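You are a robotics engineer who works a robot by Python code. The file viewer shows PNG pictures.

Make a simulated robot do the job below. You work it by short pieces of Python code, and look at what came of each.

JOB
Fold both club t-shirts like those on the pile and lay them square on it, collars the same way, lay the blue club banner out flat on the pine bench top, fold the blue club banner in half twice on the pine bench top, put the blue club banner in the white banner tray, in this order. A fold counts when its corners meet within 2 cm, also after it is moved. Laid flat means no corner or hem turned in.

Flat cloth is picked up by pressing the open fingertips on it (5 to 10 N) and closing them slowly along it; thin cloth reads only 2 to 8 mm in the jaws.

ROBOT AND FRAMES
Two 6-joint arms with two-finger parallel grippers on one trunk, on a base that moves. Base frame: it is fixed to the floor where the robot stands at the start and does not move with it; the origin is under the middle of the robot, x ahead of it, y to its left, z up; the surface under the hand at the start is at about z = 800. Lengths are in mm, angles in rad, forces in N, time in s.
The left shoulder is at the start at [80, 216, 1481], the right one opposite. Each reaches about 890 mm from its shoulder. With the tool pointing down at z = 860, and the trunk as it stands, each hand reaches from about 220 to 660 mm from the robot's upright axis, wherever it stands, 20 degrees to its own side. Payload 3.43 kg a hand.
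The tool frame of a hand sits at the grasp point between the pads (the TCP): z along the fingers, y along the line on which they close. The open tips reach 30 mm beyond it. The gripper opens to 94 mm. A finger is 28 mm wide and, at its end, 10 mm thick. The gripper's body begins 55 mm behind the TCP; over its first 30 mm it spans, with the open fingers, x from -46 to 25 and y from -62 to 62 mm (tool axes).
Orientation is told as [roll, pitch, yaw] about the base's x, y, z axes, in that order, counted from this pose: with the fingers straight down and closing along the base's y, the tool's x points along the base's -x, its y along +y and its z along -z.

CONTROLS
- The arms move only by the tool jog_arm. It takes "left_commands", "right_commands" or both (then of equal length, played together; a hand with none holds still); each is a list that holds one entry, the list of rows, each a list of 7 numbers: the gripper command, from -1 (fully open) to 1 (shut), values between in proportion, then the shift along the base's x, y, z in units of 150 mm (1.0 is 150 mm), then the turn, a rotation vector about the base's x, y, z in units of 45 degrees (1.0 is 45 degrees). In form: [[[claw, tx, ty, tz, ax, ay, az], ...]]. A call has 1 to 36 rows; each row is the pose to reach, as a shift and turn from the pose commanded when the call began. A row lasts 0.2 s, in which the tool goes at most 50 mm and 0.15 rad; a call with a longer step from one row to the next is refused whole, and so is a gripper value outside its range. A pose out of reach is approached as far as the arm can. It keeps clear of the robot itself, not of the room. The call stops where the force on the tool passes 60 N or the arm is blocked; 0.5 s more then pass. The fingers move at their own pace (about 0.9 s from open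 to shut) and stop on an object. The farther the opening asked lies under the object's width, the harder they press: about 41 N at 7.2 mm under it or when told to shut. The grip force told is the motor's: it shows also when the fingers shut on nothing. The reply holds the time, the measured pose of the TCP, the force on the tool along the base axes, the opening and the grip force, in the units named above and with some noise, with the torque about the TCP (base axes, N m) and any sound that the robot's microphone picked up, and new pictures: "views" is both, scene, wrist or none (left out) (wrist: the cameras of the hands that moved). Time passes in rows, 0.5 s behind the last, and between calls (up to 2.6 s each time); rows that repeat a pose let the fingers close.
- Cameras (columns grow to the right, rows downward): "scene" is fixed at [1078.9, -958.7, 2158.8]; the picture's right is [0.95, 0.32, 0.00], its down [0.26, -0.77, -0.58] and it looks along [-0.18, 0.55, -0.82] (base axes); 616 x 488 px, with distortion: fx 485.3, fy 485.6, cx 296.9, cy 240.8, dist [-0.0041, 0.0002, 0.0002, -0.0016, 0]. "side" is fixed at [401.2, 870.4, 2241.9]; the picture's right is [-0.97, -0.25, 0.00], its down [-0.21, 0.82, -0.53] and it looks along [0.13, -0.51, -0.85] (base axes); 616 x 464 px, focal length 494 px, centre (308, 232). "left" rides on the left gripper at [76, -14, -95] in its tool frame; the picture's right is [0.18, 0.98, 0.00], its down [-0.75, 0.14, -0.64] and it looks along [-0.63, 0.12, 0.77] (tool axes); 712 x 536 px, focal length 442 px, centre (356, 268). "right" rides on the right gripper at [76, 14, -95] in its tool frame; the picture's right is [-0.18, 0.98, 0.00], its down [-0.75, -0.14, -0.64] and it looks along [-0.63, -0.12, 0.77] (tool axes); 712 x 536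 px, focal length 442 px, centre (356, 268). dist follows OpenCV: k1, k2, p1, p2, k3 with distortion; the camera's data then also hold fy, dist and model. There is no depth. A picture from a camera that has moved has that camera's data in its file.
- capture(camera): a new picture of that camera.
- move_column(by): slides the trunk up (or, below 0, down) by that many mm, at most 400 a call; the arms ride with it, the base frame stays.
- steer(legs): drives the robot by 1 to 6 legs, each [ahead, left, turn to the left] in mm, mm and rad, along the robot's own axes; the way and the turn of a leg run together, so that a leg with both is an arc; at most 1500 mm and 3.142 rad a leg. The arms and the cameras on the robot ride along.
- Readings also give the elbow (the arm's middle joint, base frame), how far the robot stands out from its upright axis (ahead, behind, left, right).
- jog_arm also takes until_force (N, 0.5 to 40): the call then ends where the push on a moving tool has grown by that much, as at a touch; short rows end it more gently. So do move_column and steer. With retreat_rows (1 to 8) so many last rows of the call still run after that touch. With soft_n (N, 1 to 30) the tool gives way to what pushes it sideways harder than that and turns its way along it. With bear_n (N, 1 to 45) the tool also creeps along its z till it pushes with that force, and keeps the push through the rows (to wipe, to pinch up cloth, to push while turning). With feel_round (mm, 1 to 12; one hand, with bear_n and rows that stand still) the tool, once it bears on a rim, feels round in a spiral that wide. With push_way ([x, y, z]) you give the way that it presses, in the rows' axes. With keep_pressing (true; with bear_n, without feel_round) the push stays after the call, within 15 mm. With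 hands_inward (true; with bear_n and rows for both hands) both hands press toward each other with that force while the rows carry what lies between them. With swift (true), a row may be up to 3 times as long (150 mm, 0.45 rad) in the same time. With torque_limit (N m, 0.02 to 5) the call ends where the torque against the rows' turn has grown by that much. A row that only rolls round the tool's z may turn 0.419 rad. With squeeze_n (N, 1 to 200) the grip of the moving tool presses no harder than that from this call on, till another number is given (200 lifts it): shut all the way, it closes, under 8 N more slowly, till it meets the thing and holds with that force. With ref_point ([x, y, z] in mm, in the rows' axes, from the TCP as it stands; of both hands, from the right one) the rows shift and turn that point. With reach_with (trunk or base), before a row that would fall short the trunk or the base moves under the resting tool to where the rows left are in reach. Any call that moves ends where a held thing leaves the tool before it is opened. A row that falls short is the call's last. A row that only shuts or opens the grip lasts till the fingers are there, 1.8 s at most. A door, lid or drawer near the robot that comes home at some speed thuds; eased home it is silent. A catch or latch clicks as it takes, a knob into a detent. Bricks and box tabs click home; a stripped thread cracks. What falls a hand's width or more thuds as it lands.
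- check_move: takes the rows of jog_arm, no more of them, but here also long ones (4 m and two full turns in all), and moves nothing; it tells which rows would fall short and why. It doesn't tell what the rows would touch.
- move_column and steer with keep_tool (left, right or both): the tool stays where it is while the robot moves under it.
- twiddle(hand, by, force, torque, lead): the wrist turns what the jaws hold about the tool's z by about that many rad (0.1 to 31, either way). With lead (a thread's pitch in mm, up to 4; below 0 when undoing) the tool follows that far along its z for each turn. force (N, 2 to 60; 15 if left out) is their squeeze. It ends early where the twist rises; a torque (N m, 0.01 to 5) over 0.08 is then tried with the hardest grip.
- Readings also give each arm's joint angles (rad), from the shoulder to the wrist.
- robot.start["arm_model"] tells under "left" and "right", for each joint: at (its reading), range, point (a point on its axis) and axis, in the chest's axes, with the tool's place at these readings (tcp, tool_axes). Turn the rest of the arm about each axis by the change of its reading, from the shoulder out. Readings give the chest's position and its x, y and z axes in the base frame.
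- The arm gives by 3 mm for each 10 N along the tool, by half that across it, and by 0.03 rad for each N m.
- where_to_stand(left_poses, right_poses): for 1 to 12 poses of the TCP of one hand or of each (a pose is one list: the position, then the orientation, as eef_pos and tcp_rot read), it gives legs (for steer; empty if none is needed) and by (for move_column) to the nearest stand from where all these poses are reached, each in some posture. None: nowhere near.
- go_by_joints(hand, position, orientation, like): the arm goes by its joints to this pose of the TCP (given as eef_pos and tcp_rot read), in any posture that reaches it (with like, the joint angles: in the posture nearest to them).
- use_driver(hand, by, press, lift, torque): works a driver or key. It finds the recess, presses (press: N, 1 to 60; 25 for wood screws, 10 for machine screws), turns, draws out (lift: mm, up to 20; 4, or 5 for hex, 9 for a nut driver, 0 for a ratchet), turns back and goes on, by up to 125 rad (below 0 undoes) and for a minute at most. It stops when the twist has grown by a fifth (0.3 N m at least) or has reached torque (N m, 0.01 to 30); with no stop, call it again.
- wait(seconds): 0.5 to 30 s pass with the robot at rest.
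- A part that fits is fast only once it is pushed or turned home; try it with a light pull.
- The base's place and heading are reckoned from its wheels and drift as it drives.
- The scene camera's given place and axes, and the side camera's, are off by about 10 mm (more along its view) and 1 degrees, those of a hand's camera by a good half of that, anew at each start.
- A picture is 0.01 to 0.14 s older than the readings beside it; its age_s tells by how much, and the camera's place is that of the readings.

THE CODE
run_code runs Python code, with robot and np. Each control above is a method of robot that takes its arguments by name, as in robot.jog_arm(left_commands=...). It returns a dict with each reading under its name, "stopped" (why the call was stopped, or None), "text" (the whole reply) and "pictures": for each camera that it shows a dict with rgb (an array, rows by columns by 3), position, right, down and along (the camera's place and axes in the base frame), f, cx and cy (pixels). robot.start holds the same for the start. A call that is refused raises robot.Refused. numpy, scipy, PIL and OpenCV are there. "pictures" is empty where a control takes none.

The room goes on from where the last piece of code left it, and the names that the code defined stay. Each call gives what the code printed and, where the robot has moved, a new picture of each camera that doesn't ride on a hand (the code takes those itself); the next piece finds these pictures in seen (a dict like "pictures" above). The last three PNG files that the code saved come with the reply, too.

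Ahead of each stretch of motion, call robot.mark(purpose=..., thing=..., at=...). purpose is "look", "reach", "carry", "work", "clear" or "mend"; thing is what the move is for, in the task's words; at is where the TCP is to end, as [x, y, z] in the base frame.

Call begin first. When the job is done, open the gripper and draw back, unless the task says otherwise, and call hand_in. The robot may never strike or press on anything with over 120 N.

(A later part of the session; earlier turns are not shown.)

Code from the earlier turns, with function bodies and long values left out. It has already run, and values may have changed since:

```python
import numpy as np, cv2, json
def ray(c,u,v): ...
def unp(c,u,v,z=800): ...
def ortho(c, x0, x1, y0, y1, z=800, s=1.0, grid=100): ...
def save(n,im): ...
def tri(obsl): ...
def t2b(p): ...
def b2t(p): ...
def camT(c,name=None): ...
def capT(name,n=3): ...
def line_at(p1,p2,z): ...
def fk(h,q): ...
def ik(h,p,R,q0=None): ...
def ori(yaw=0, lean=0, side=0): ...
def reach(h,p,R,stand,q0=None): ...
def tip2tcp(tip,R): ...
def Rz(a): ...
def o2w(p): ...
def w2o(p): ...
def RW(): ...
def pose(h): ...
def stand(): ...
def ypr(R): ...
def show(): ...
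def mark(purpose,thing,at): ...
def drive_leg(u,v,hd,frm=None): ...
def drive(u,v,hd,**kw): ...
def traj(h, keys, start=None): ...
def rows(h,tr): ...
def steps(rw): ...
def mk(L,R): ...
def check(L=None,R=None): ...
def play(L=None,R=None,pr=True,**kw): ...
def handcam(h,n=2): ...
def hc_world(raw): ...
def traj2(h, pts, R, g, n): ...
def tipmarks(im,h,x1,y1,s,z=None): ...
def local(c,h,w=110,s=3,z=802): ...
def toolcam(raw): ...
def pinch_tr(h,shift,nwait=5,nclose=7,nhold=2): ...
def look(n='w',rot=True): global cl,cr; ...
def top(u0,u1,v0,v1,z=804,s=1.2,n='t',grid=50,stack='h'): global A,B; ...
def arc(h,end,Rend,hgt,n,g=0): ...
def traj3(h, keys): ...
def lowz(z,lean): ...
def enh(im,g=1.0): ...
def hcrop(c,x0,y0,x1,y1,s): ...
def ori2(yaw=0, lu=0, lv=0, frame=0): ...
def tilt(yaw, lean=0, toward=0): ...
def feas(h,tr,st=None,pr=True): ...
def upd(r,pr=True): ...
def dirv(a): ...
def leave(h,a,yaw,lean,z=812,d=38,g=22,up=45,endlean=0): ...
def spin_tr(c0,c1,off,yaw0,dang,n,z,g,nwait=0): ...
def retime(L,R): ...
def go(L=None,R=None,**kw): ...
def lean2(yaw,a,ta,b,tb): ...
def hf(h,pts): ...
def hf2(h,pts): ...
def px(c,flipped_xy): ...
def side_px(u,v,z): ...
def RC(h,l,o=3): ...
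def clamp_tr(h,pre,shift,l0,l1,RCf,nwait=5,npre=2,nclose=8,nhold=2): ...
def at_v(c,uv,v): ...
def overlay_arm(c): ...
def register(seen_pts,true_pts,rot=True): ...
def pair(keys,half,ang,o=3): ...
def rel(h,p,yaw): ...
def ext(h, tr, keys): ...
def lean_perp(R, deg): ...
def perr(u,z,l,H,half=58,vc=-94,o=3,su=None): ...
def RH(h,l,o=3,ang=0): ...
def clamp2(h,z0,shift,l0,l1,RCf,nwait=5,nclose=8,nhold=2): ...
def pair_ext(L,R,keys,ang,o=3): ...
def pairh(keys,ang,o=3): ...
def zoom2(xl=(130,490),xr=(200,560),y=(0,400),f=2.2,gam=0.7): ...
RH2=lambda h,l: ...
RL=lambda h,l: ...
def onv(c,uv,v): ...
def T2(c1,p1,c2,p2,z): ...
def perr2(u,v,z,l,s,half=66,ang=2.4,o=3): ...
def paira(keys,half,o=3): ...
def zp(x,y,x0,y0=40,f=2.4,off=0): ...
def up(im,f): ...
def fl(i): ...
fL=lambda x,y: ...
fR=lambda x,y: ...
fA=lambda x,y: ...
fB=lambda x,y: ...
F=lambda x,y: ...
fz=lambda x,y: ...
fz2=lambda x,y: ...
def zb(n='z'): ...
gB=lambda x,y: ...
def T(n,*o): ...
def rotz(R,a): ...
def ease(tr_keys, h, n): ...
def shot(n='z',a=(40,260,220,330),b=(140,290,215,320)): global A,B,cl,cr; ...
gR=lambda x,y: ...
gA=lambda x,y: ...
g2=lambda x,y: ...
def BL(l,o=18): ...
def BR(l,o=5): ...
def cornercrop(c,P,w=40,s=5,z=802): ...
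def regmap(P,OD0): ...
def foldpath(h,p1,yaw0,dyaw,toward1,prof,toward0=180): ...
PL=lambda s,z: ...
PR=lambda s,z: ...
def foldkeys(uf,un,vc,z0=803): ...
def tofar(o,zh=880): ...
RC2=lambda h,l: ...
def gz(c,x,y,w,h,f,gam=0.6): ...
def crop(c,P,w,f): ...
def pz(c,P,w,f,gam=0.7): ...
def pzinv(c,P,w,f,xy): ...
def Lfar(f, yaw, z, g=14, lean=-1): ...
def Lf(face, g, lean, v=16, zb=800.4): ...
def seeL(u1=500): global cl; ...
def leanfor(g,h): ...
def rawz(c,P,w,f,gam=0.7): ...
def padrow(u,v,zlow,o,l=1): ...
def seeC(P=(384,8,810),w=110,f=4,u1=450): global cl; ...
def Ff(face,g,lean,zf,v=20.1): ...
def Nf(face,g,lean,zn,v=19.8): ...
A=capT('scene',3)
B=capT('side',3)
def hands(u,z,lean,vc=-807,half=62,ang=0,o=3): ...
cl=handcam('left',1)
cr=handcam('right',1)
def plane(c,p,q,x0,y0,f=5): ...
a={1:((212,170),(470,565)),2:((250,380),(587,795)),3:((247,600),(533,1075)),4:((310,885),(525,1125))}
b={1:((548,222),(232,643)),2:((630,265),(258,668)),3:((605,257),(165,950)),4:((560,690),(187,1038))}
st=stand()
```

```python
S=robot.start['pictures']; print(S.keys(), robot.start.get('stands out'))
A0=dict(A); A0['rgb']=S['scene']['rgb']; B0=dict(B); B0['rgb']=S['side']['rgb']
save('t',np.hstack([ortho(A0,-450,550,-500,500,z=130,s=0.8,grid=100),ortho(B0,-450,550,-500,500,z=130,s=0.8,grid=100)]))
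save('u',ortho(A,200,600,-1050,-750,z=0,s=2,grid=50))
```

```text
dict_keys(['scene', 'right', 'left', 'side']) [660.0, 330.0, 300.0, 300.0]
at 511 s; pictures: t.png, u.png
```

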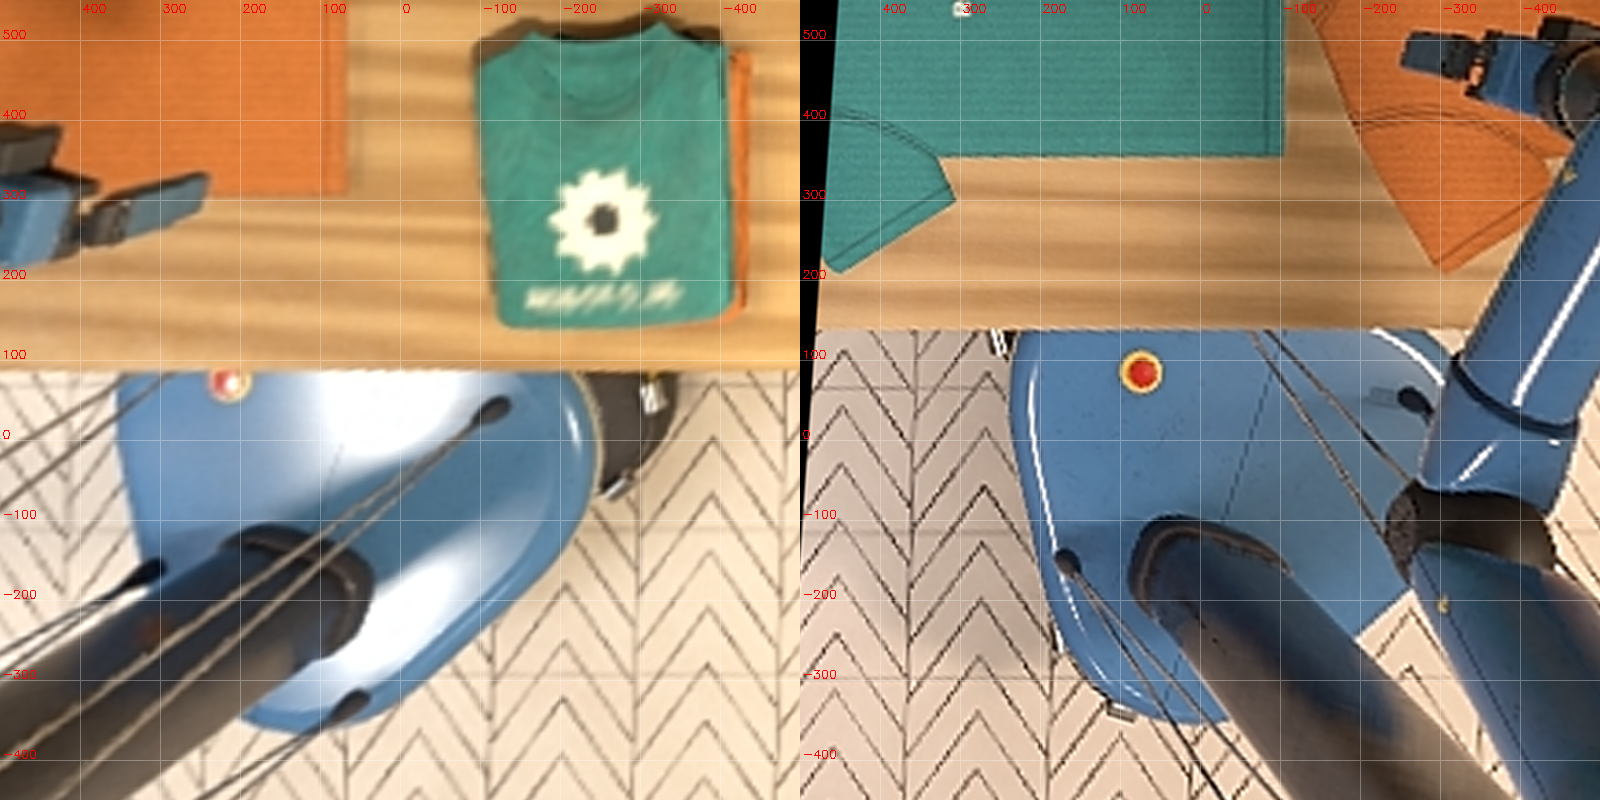

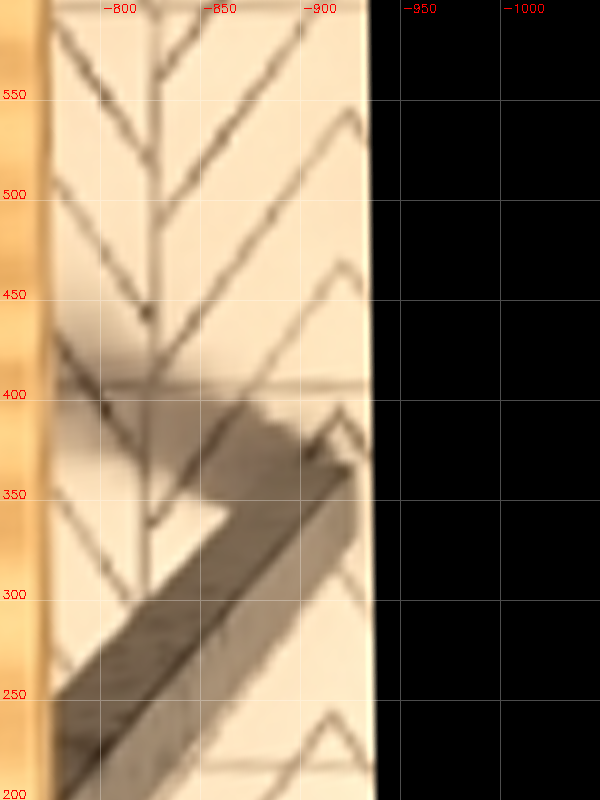

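```python
GL=np.array([400.3,19.0]); GR=np.array([413.0,-108.0]); ANG=5.5
for o in (0,1,2,3):
    L=traj3('left',[(4,(398,19.5,826),RH('left',3,o,ANG),46),(8,(*GL,806.5),RH('left',0,o,ANG),44)])
    Rt=traj3('right',[(4,(411,-107,826),RH('right',3,o,ANG),44),(8,(*GR,807),RH('right',0,o,ANG),44)])
    r=robot.check_move(**mk(*retime(L,Rt))); print(o,r['text'][:120])
    if 'every row is in reach' in r['text']: break
OO=o
mark('reach','blue club banner',(*GL,806))
go(L,Rt)
cl=handcam('left',2); cr=handcam('right',2)
a=ortho(cl,335,470,-40,60,z=805,s=6,grid=10); b=ortho(cr,335,470,-150,-50,z=806,s=6,grid=10)
g=lambda a:(255*(a/255.)**0.7).astype(np.uint8)
save('o',np.hstack([tipmarks(g(a),'left',470,60,6),tipmarks(g(b),'right',470,-50,6)]))
look()
```

```text
0 every row is in reach
left tip [400.7  19.2 806.2] ori [-84.4  -0.2   0.1] gap 43.2 grip 0.0 F [3.  1.  2.1] q [-0.64 -0.27  0.    2.12 -0.   -1.85 -0.86]
right tip [ 412.7 -107.4  807.1] ori [95.5  0.5  0.3] gap 44.6 grip 0.1 F [1.6 0.8 0.4] q [-0.61 -0.25  0.    2.1   0.01 -1.86 -1.03]
t 513.5 stand [ 118.1  -50.7    1.3 1348.8] stopped None
at 514 s; pictures: scene, side, o.png, w.png
```

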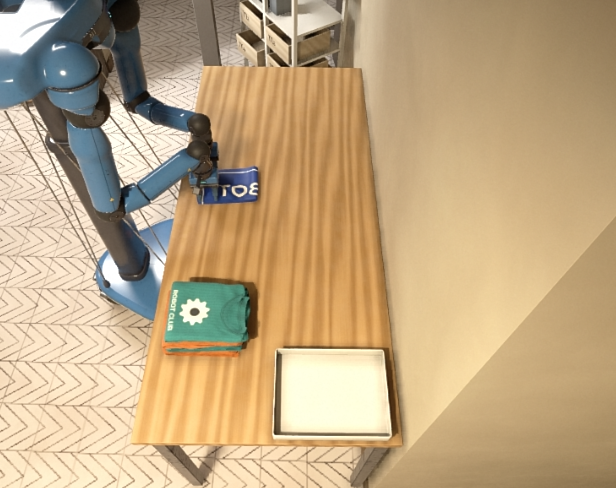

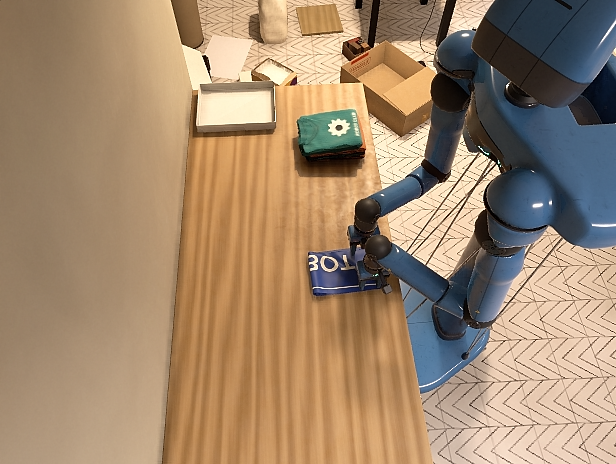

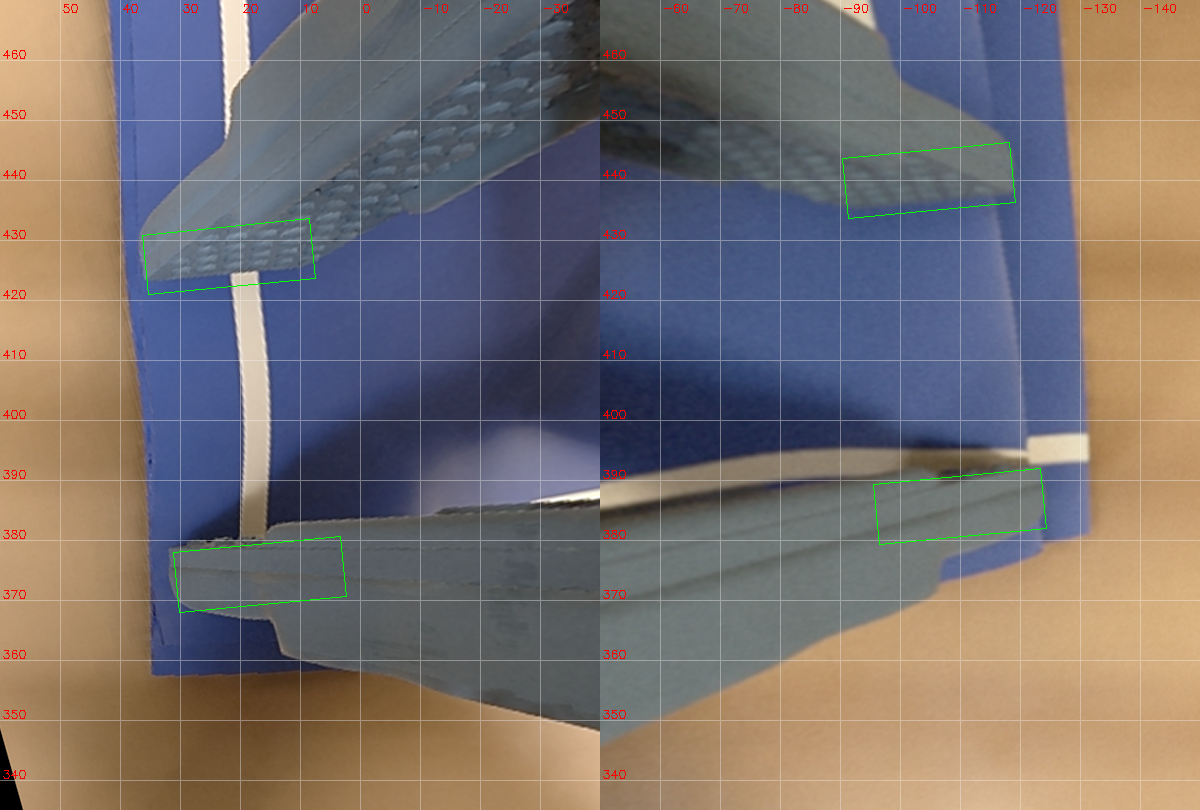

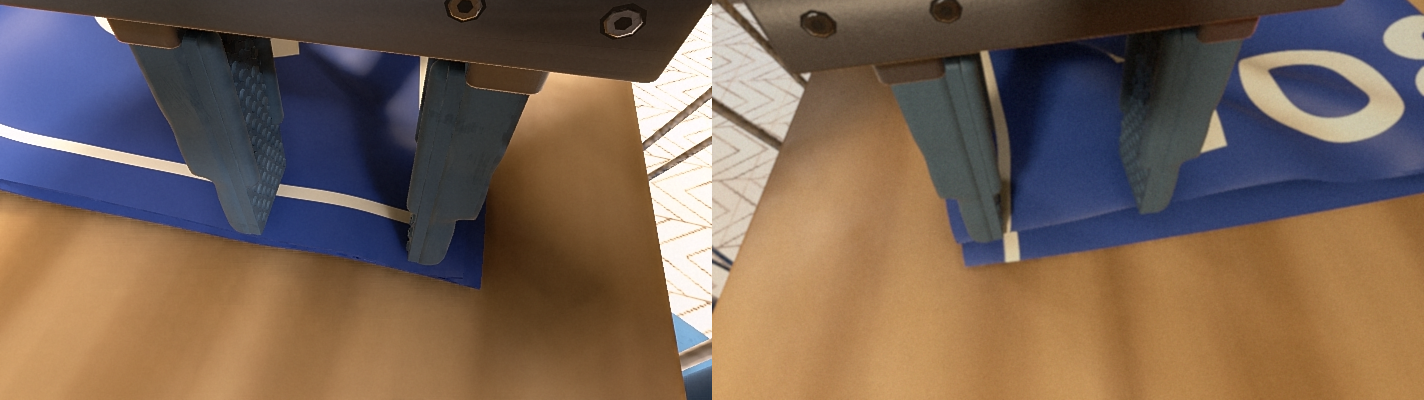

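```python
mark('work','blue club banner',(400.7,19.2,804))
L=pinch_tr('left',(0,0,0),nwait=4,nclose=9,nhold=3); Rt=pinch_tr('right',(0,0,0),nwait=4,nclose=9,nhold=3)
go(L,Rt,bear_n=8)
cl=handcam('left',2); cr=handcam('right',2)
save('a',np.hstack([pz(cl,pose('left')[0]+[0,5,5],110,3.5,0.6),pz(cr,pose('right')[0]+[0,-5,5],110,3.5,0.6)]))
top(320,640,-200,100,z=808,s=2.8,n='t')
```

```text
| left_mean force: [3.14, 1.34, 7.68] | right_mean force: [-1.36, 0.59, 7.65]
left tip [400.8  18.4 804.8] ori [-84.3  -0.    0.4] gap 4.6 grip 6.4 F [4.1 1.  8. ] q [-0.64 -0.27  0.    2.11 -0.   -1.84 -0.86]
right tip [ 412.  -107.1  804. ] ori [95.5  0.5  0.3] gap 2.0 grip 40.9 F [-2.   1.2  8.2] q [-0.61 -0.25  0.    2.09  0.01 -1.85 -1.03]
t 523.5 stand [ 118.1  -50.7    1.3 1348.8] stopped None
at 524 s; pictures: scene, side, a.png, t.png
```

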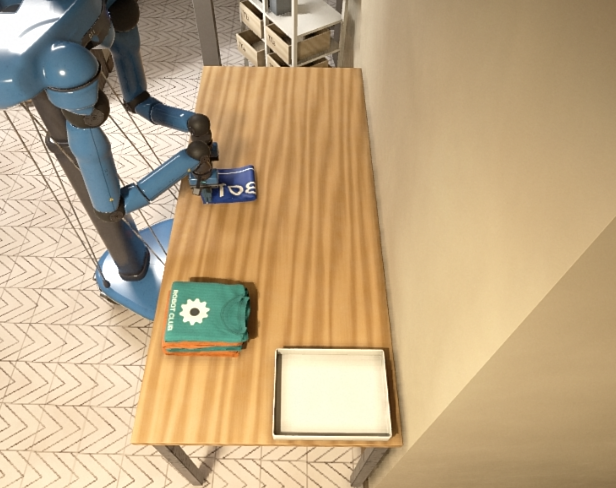

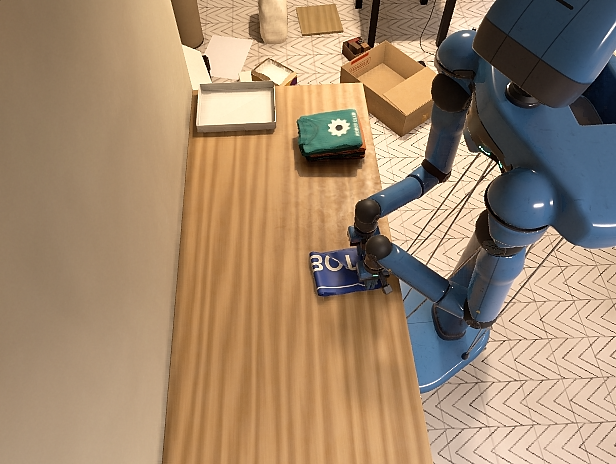

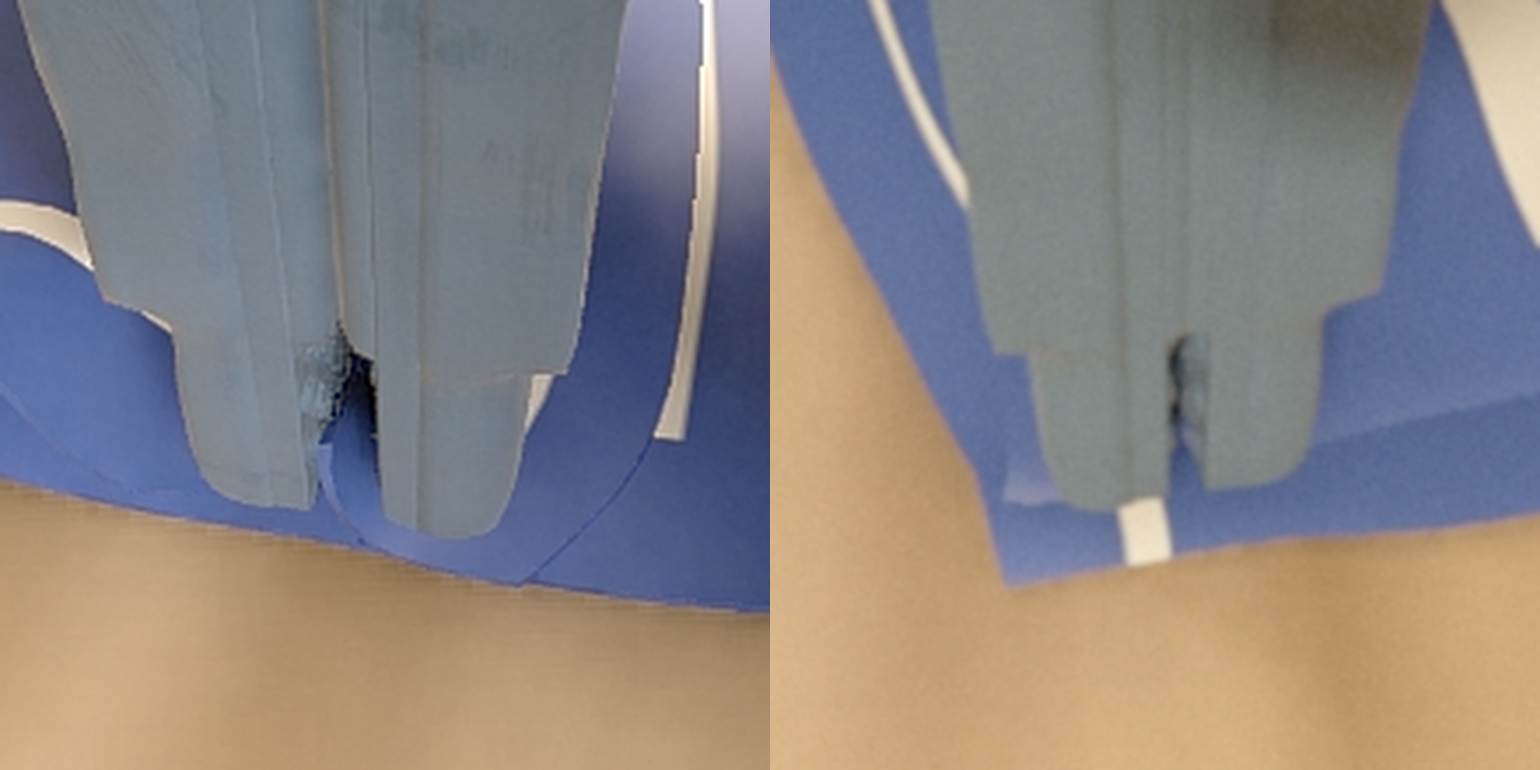

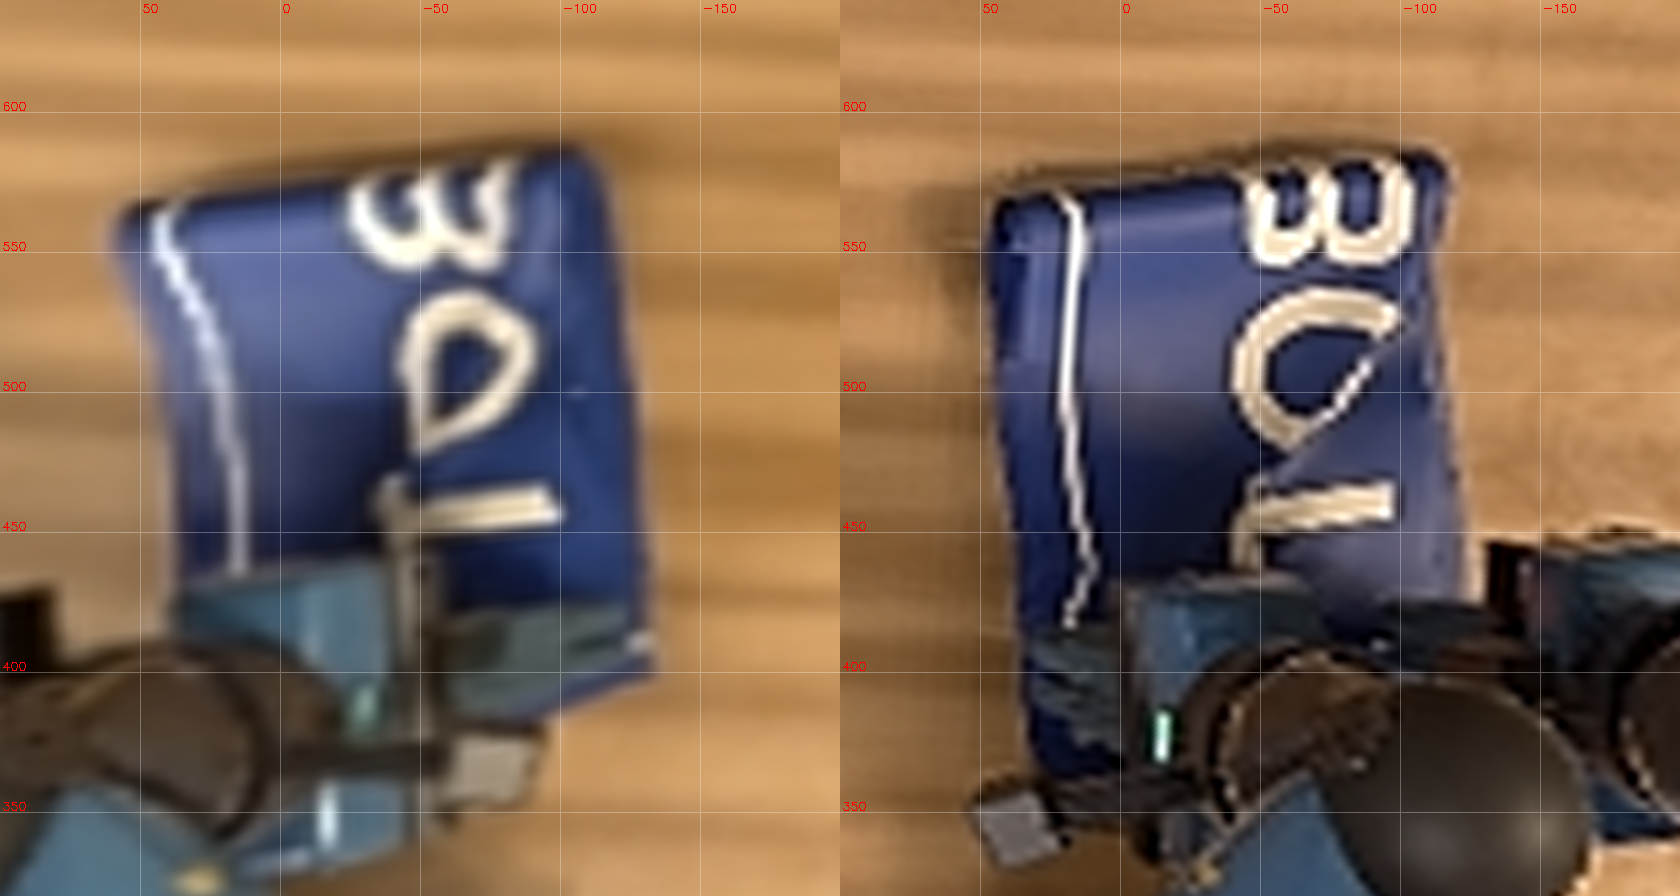

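```python
def both(u0=335,u1=470,s=6,vl=(-40,60),vr=(-150,-50),zl=804,zr=804,n=3):
    global cl,cr
    cl=handcam('left',n); cr=handcam('right',n)
    gm=lambda a:(255*(a/255.)**0.7).astype(np.uint8)
    a=ortho(cl,u0,u1,*vl,z=zl,s=s,grid=10); b=ortho(cr,u0,u1,*vr,z=zr,s=s,grid=10)
    save('o',np.hstack([tipmarks(gm(a),'left',u1,vl[1],s),tipmarks(gm(b),'right',u1,vr[1],s)]))
    save('w',np.hstack([gz(cl,0,0,712,400,1.2,0.7),gz(cr,0,0,712,400,1.2,0.7)]))
both(330,490,5.5)
save('a',np.vstack([gz(cl,0,0,712,400,2,0.6),gz(cr,0,0,712,400,2,0.6)]))
```

```text
at 524 s; pictures: o.png, w.png, a.png
```

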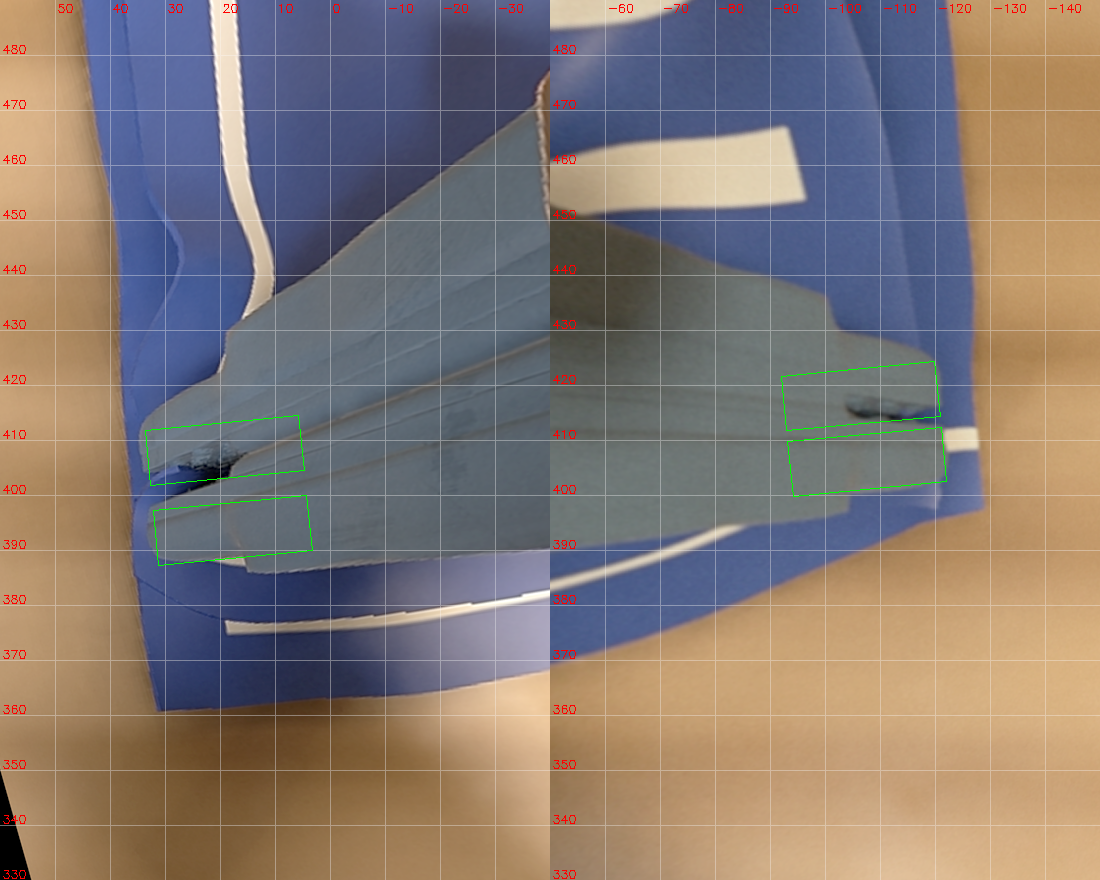

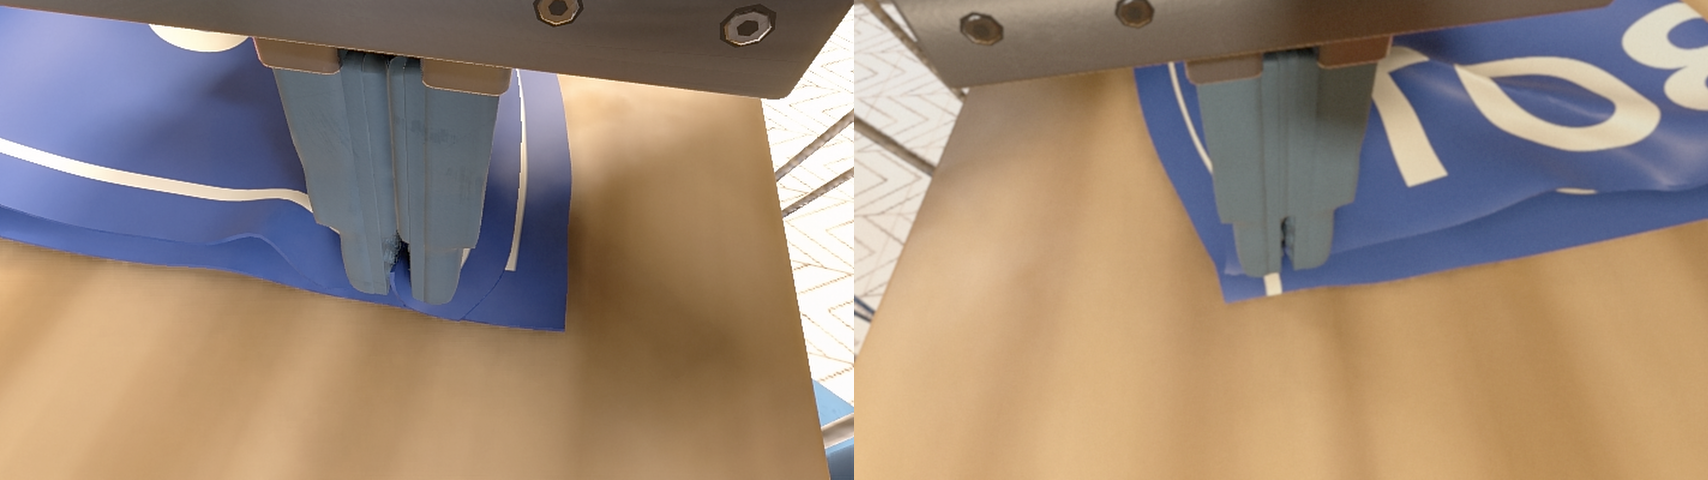

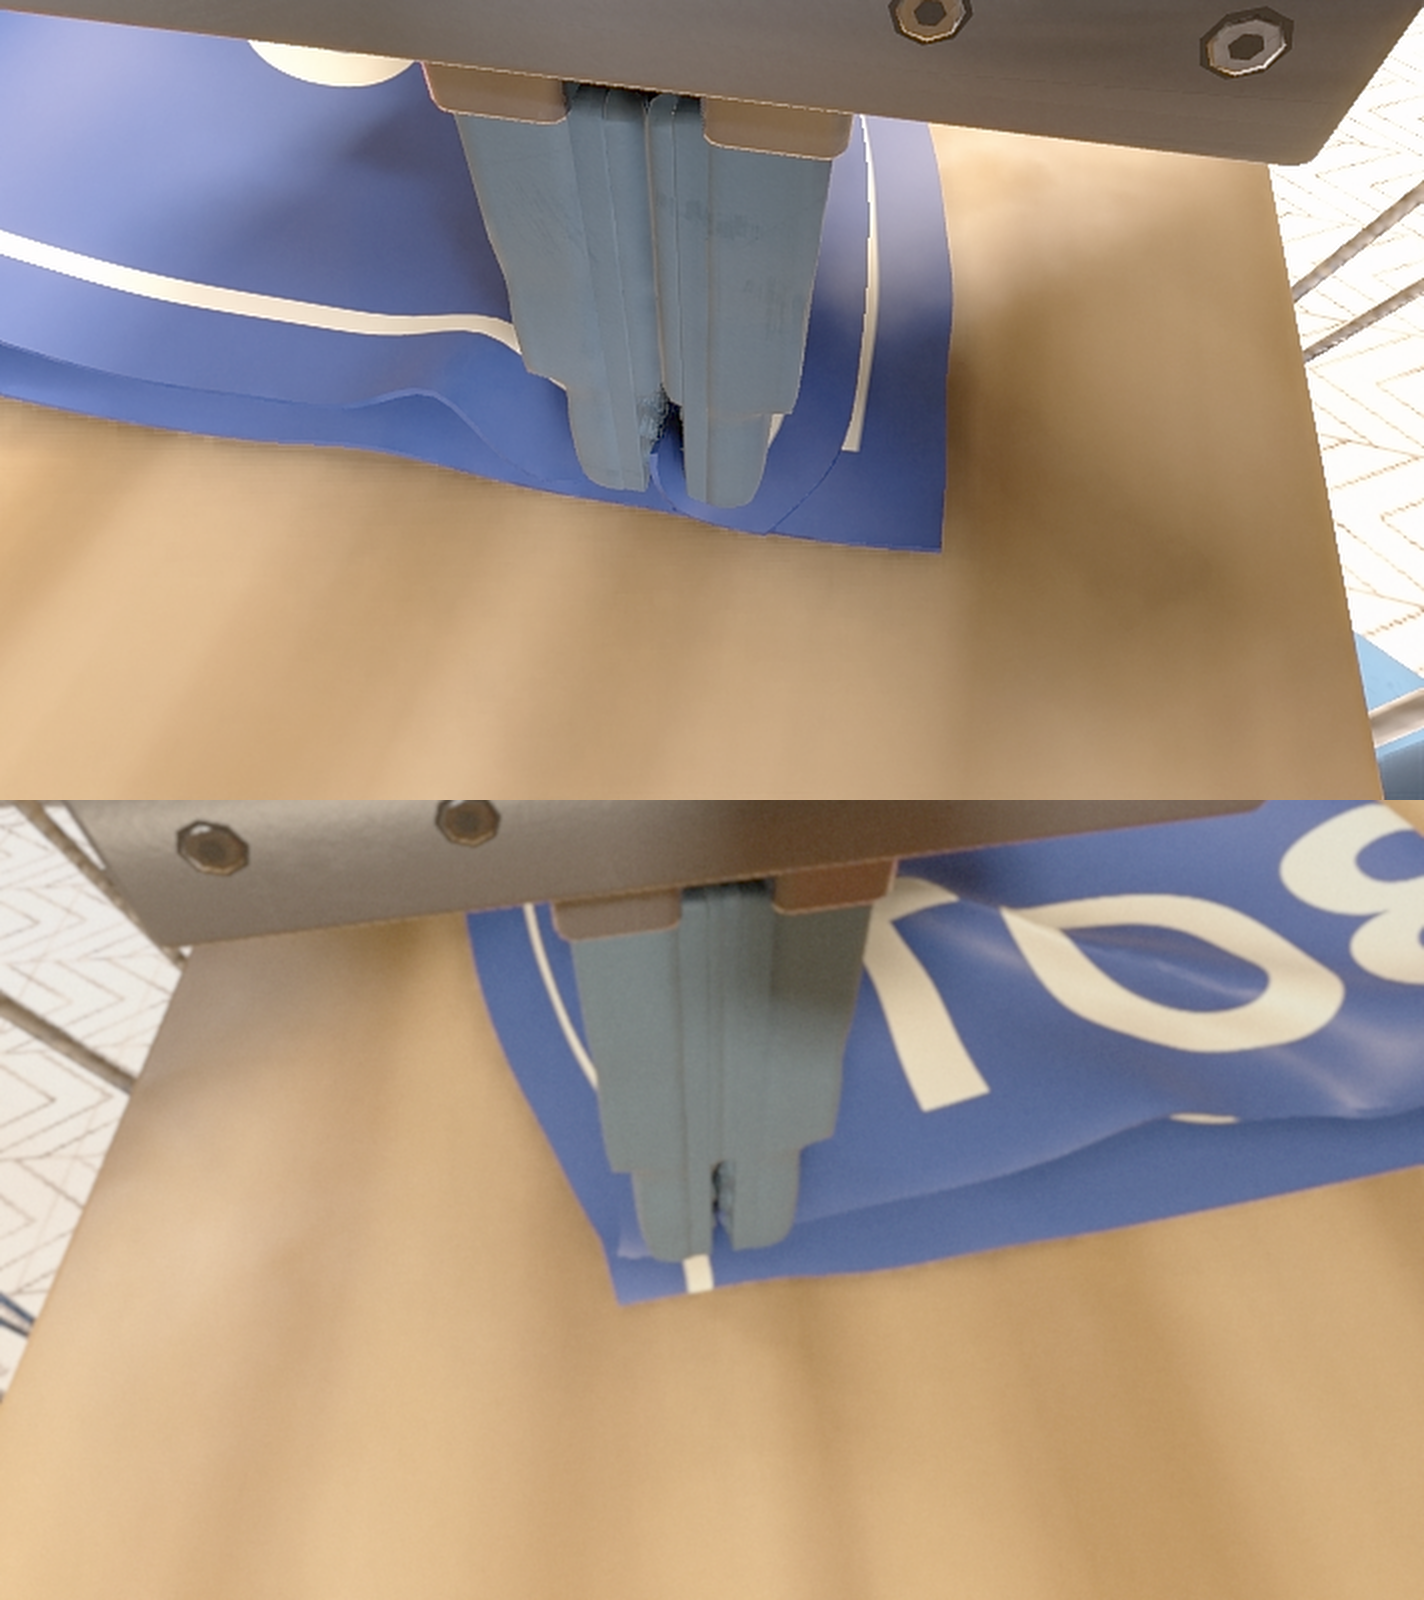

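```python
pl,Rl_=pose('left'); pr,Rr_=pose('right')
mark('mend','blue club banner',tuple(pl))
gs=[12.5,12.5,16,20,24,28,32,36,40,44,44,44]
go([(pl,Rl_,g) for g in gs],[(pr,Rr_,g) for g in gs])
both(330,490,5.5)
top(320,640,-200,100,z=808,s=2.8,n='t')
```

```text
| left_mean force: [2.13, 0.74, 0.79] | right_mean force: [0.74, 1.46, -1.86]
left tip [402.3  17.7 806.5] ori [-84.3  -0.    0.2] gap 43.6 grip 0.0 F [2.3 0.3 0.7] q [-0.64 -0.26  0.    2.12 -0.   -1.85 -0.86]
right tip [ 413.1 -106.7  805.8] ori [95.5  0.6  0.4] gap 43.9 grip 0.2 F [ 1.3  1.2 -2.1] q [-0.61 -0.24  0.    2.1   0.01 -1.85 -1.03]
t 527.8 stand [ 118.1  -50.7    1.3 1348.8] stopped None
at 528 s; pictures: scene, side, o.png, w.png, t.png
```

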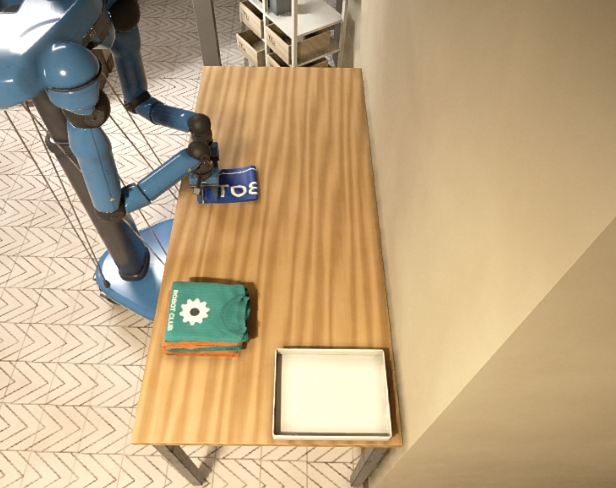

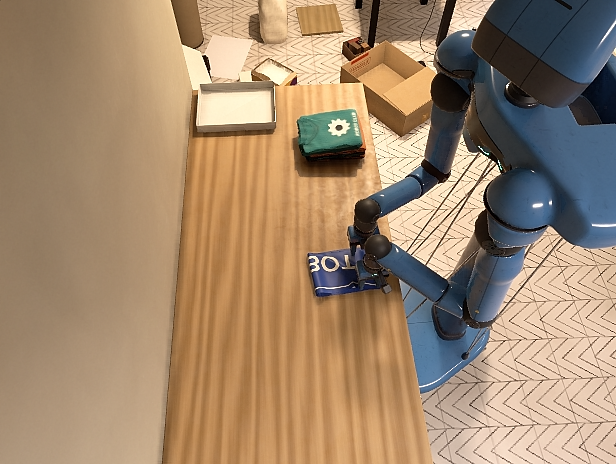

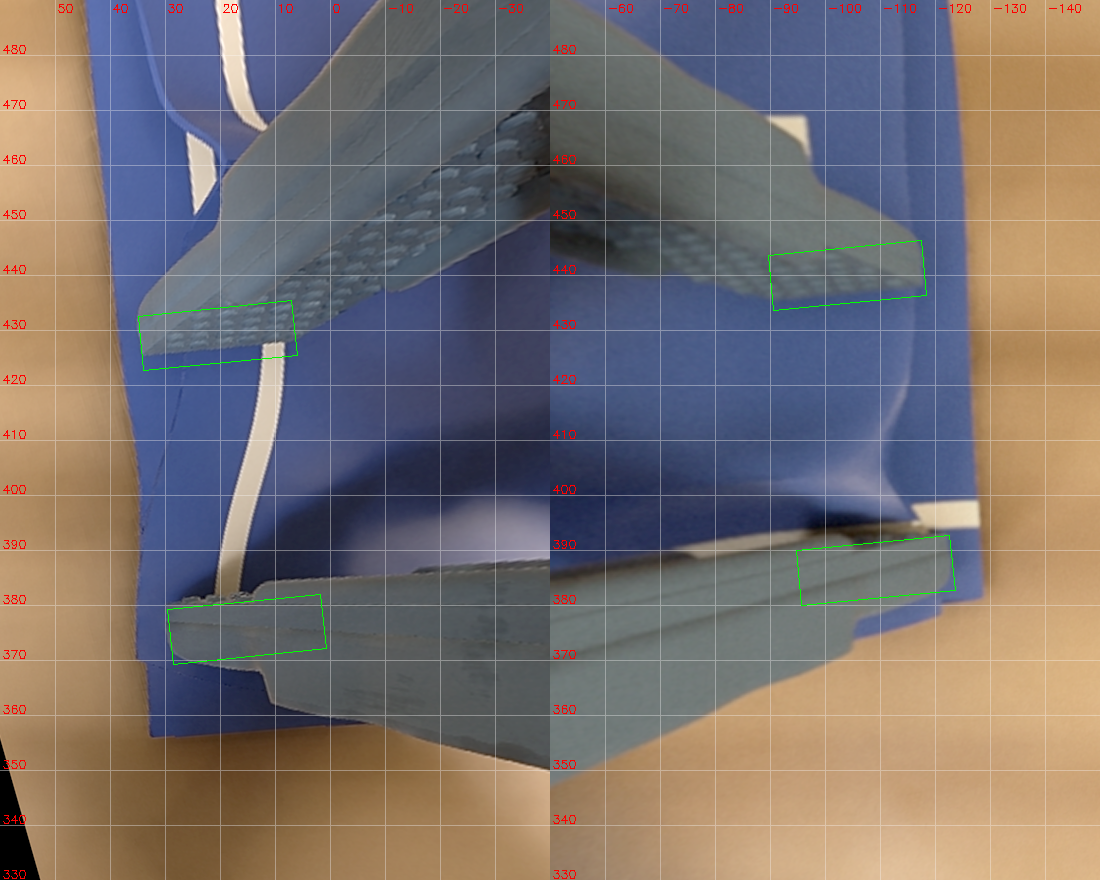

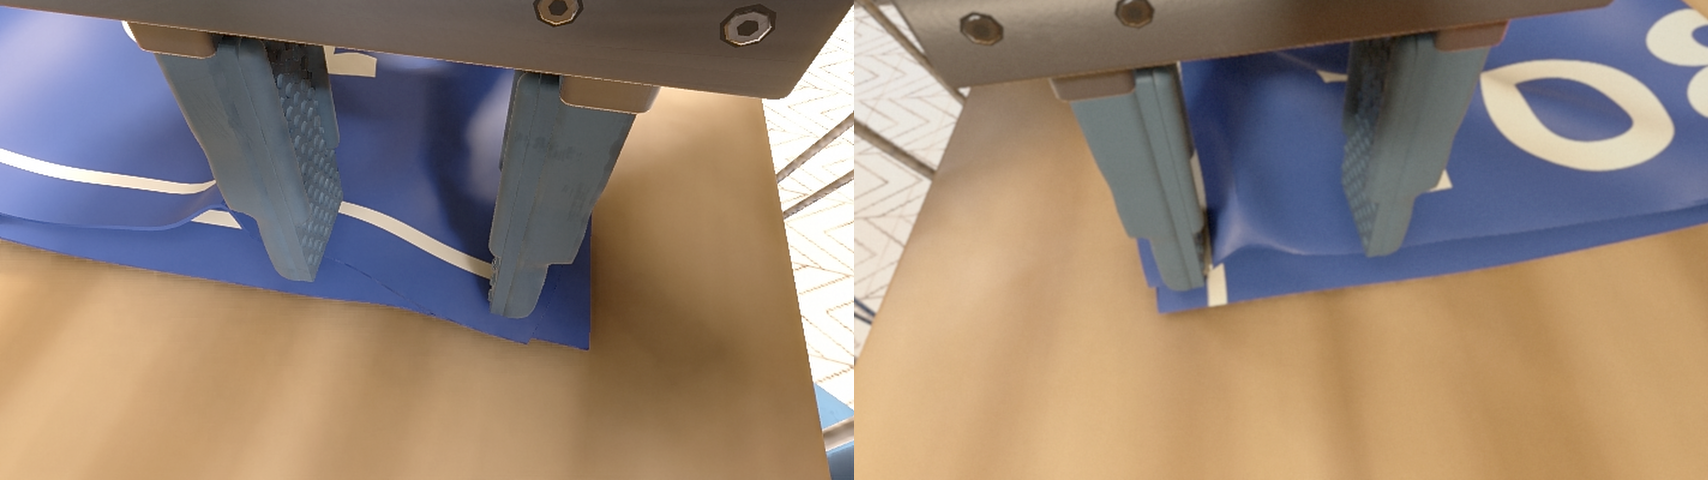

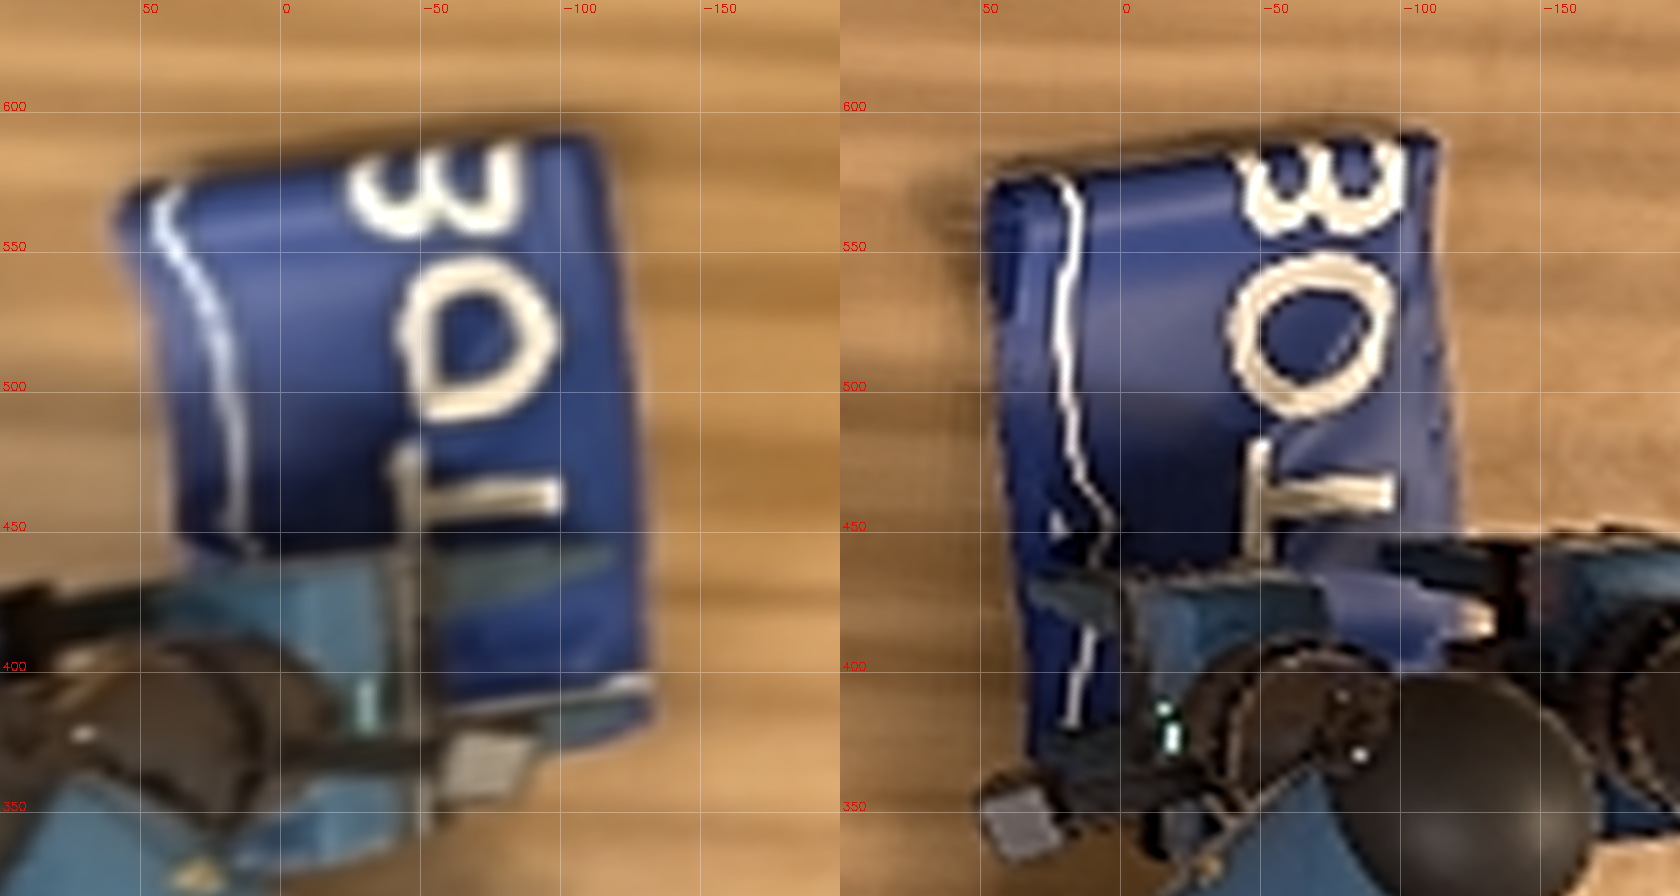

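```python
pl,Rl_=pose('left')
mark('mend','blue club banner',(396,20,838))
L=traj3('left',[(2,pl+[0,0,7],RH('left',1,0,ANG),44),(7,(394,20,838),RH('left',7,1,ANG),56)])
go(L,None)
seeC(P=(400,20,808),w=120,f=4,u1=520)
top(320,640,-200,100,z=808,s=2.8,n='t'); print(cl['position'])
```

```text
left tip [391.8  20.8 833.2] ori [-84.7   0.9   6.6] gap 55.8 grip 0.0 F [ 3.  -0.7 -0.3] q [-0.72 -0.34  0.    2.26 -0.07 -1.82 -0.8 ]
right tip [ 413.2 -106.7  805.7] ori [95.5  0.6  0.4] gap 43.9 grip 0.1 F [ 1.1  1.1 -1.9] q [-0.61 -0.24  0.    2.1   0.01 -1.85 -1.03]
t 530.3 stand [ 118.1  -50.7    1.3 1348.8] stopped None
[356.0003206   91.30825112 951.18017236]
at 530 s; pictures: scene, side, a.png, o.png, t.png
```

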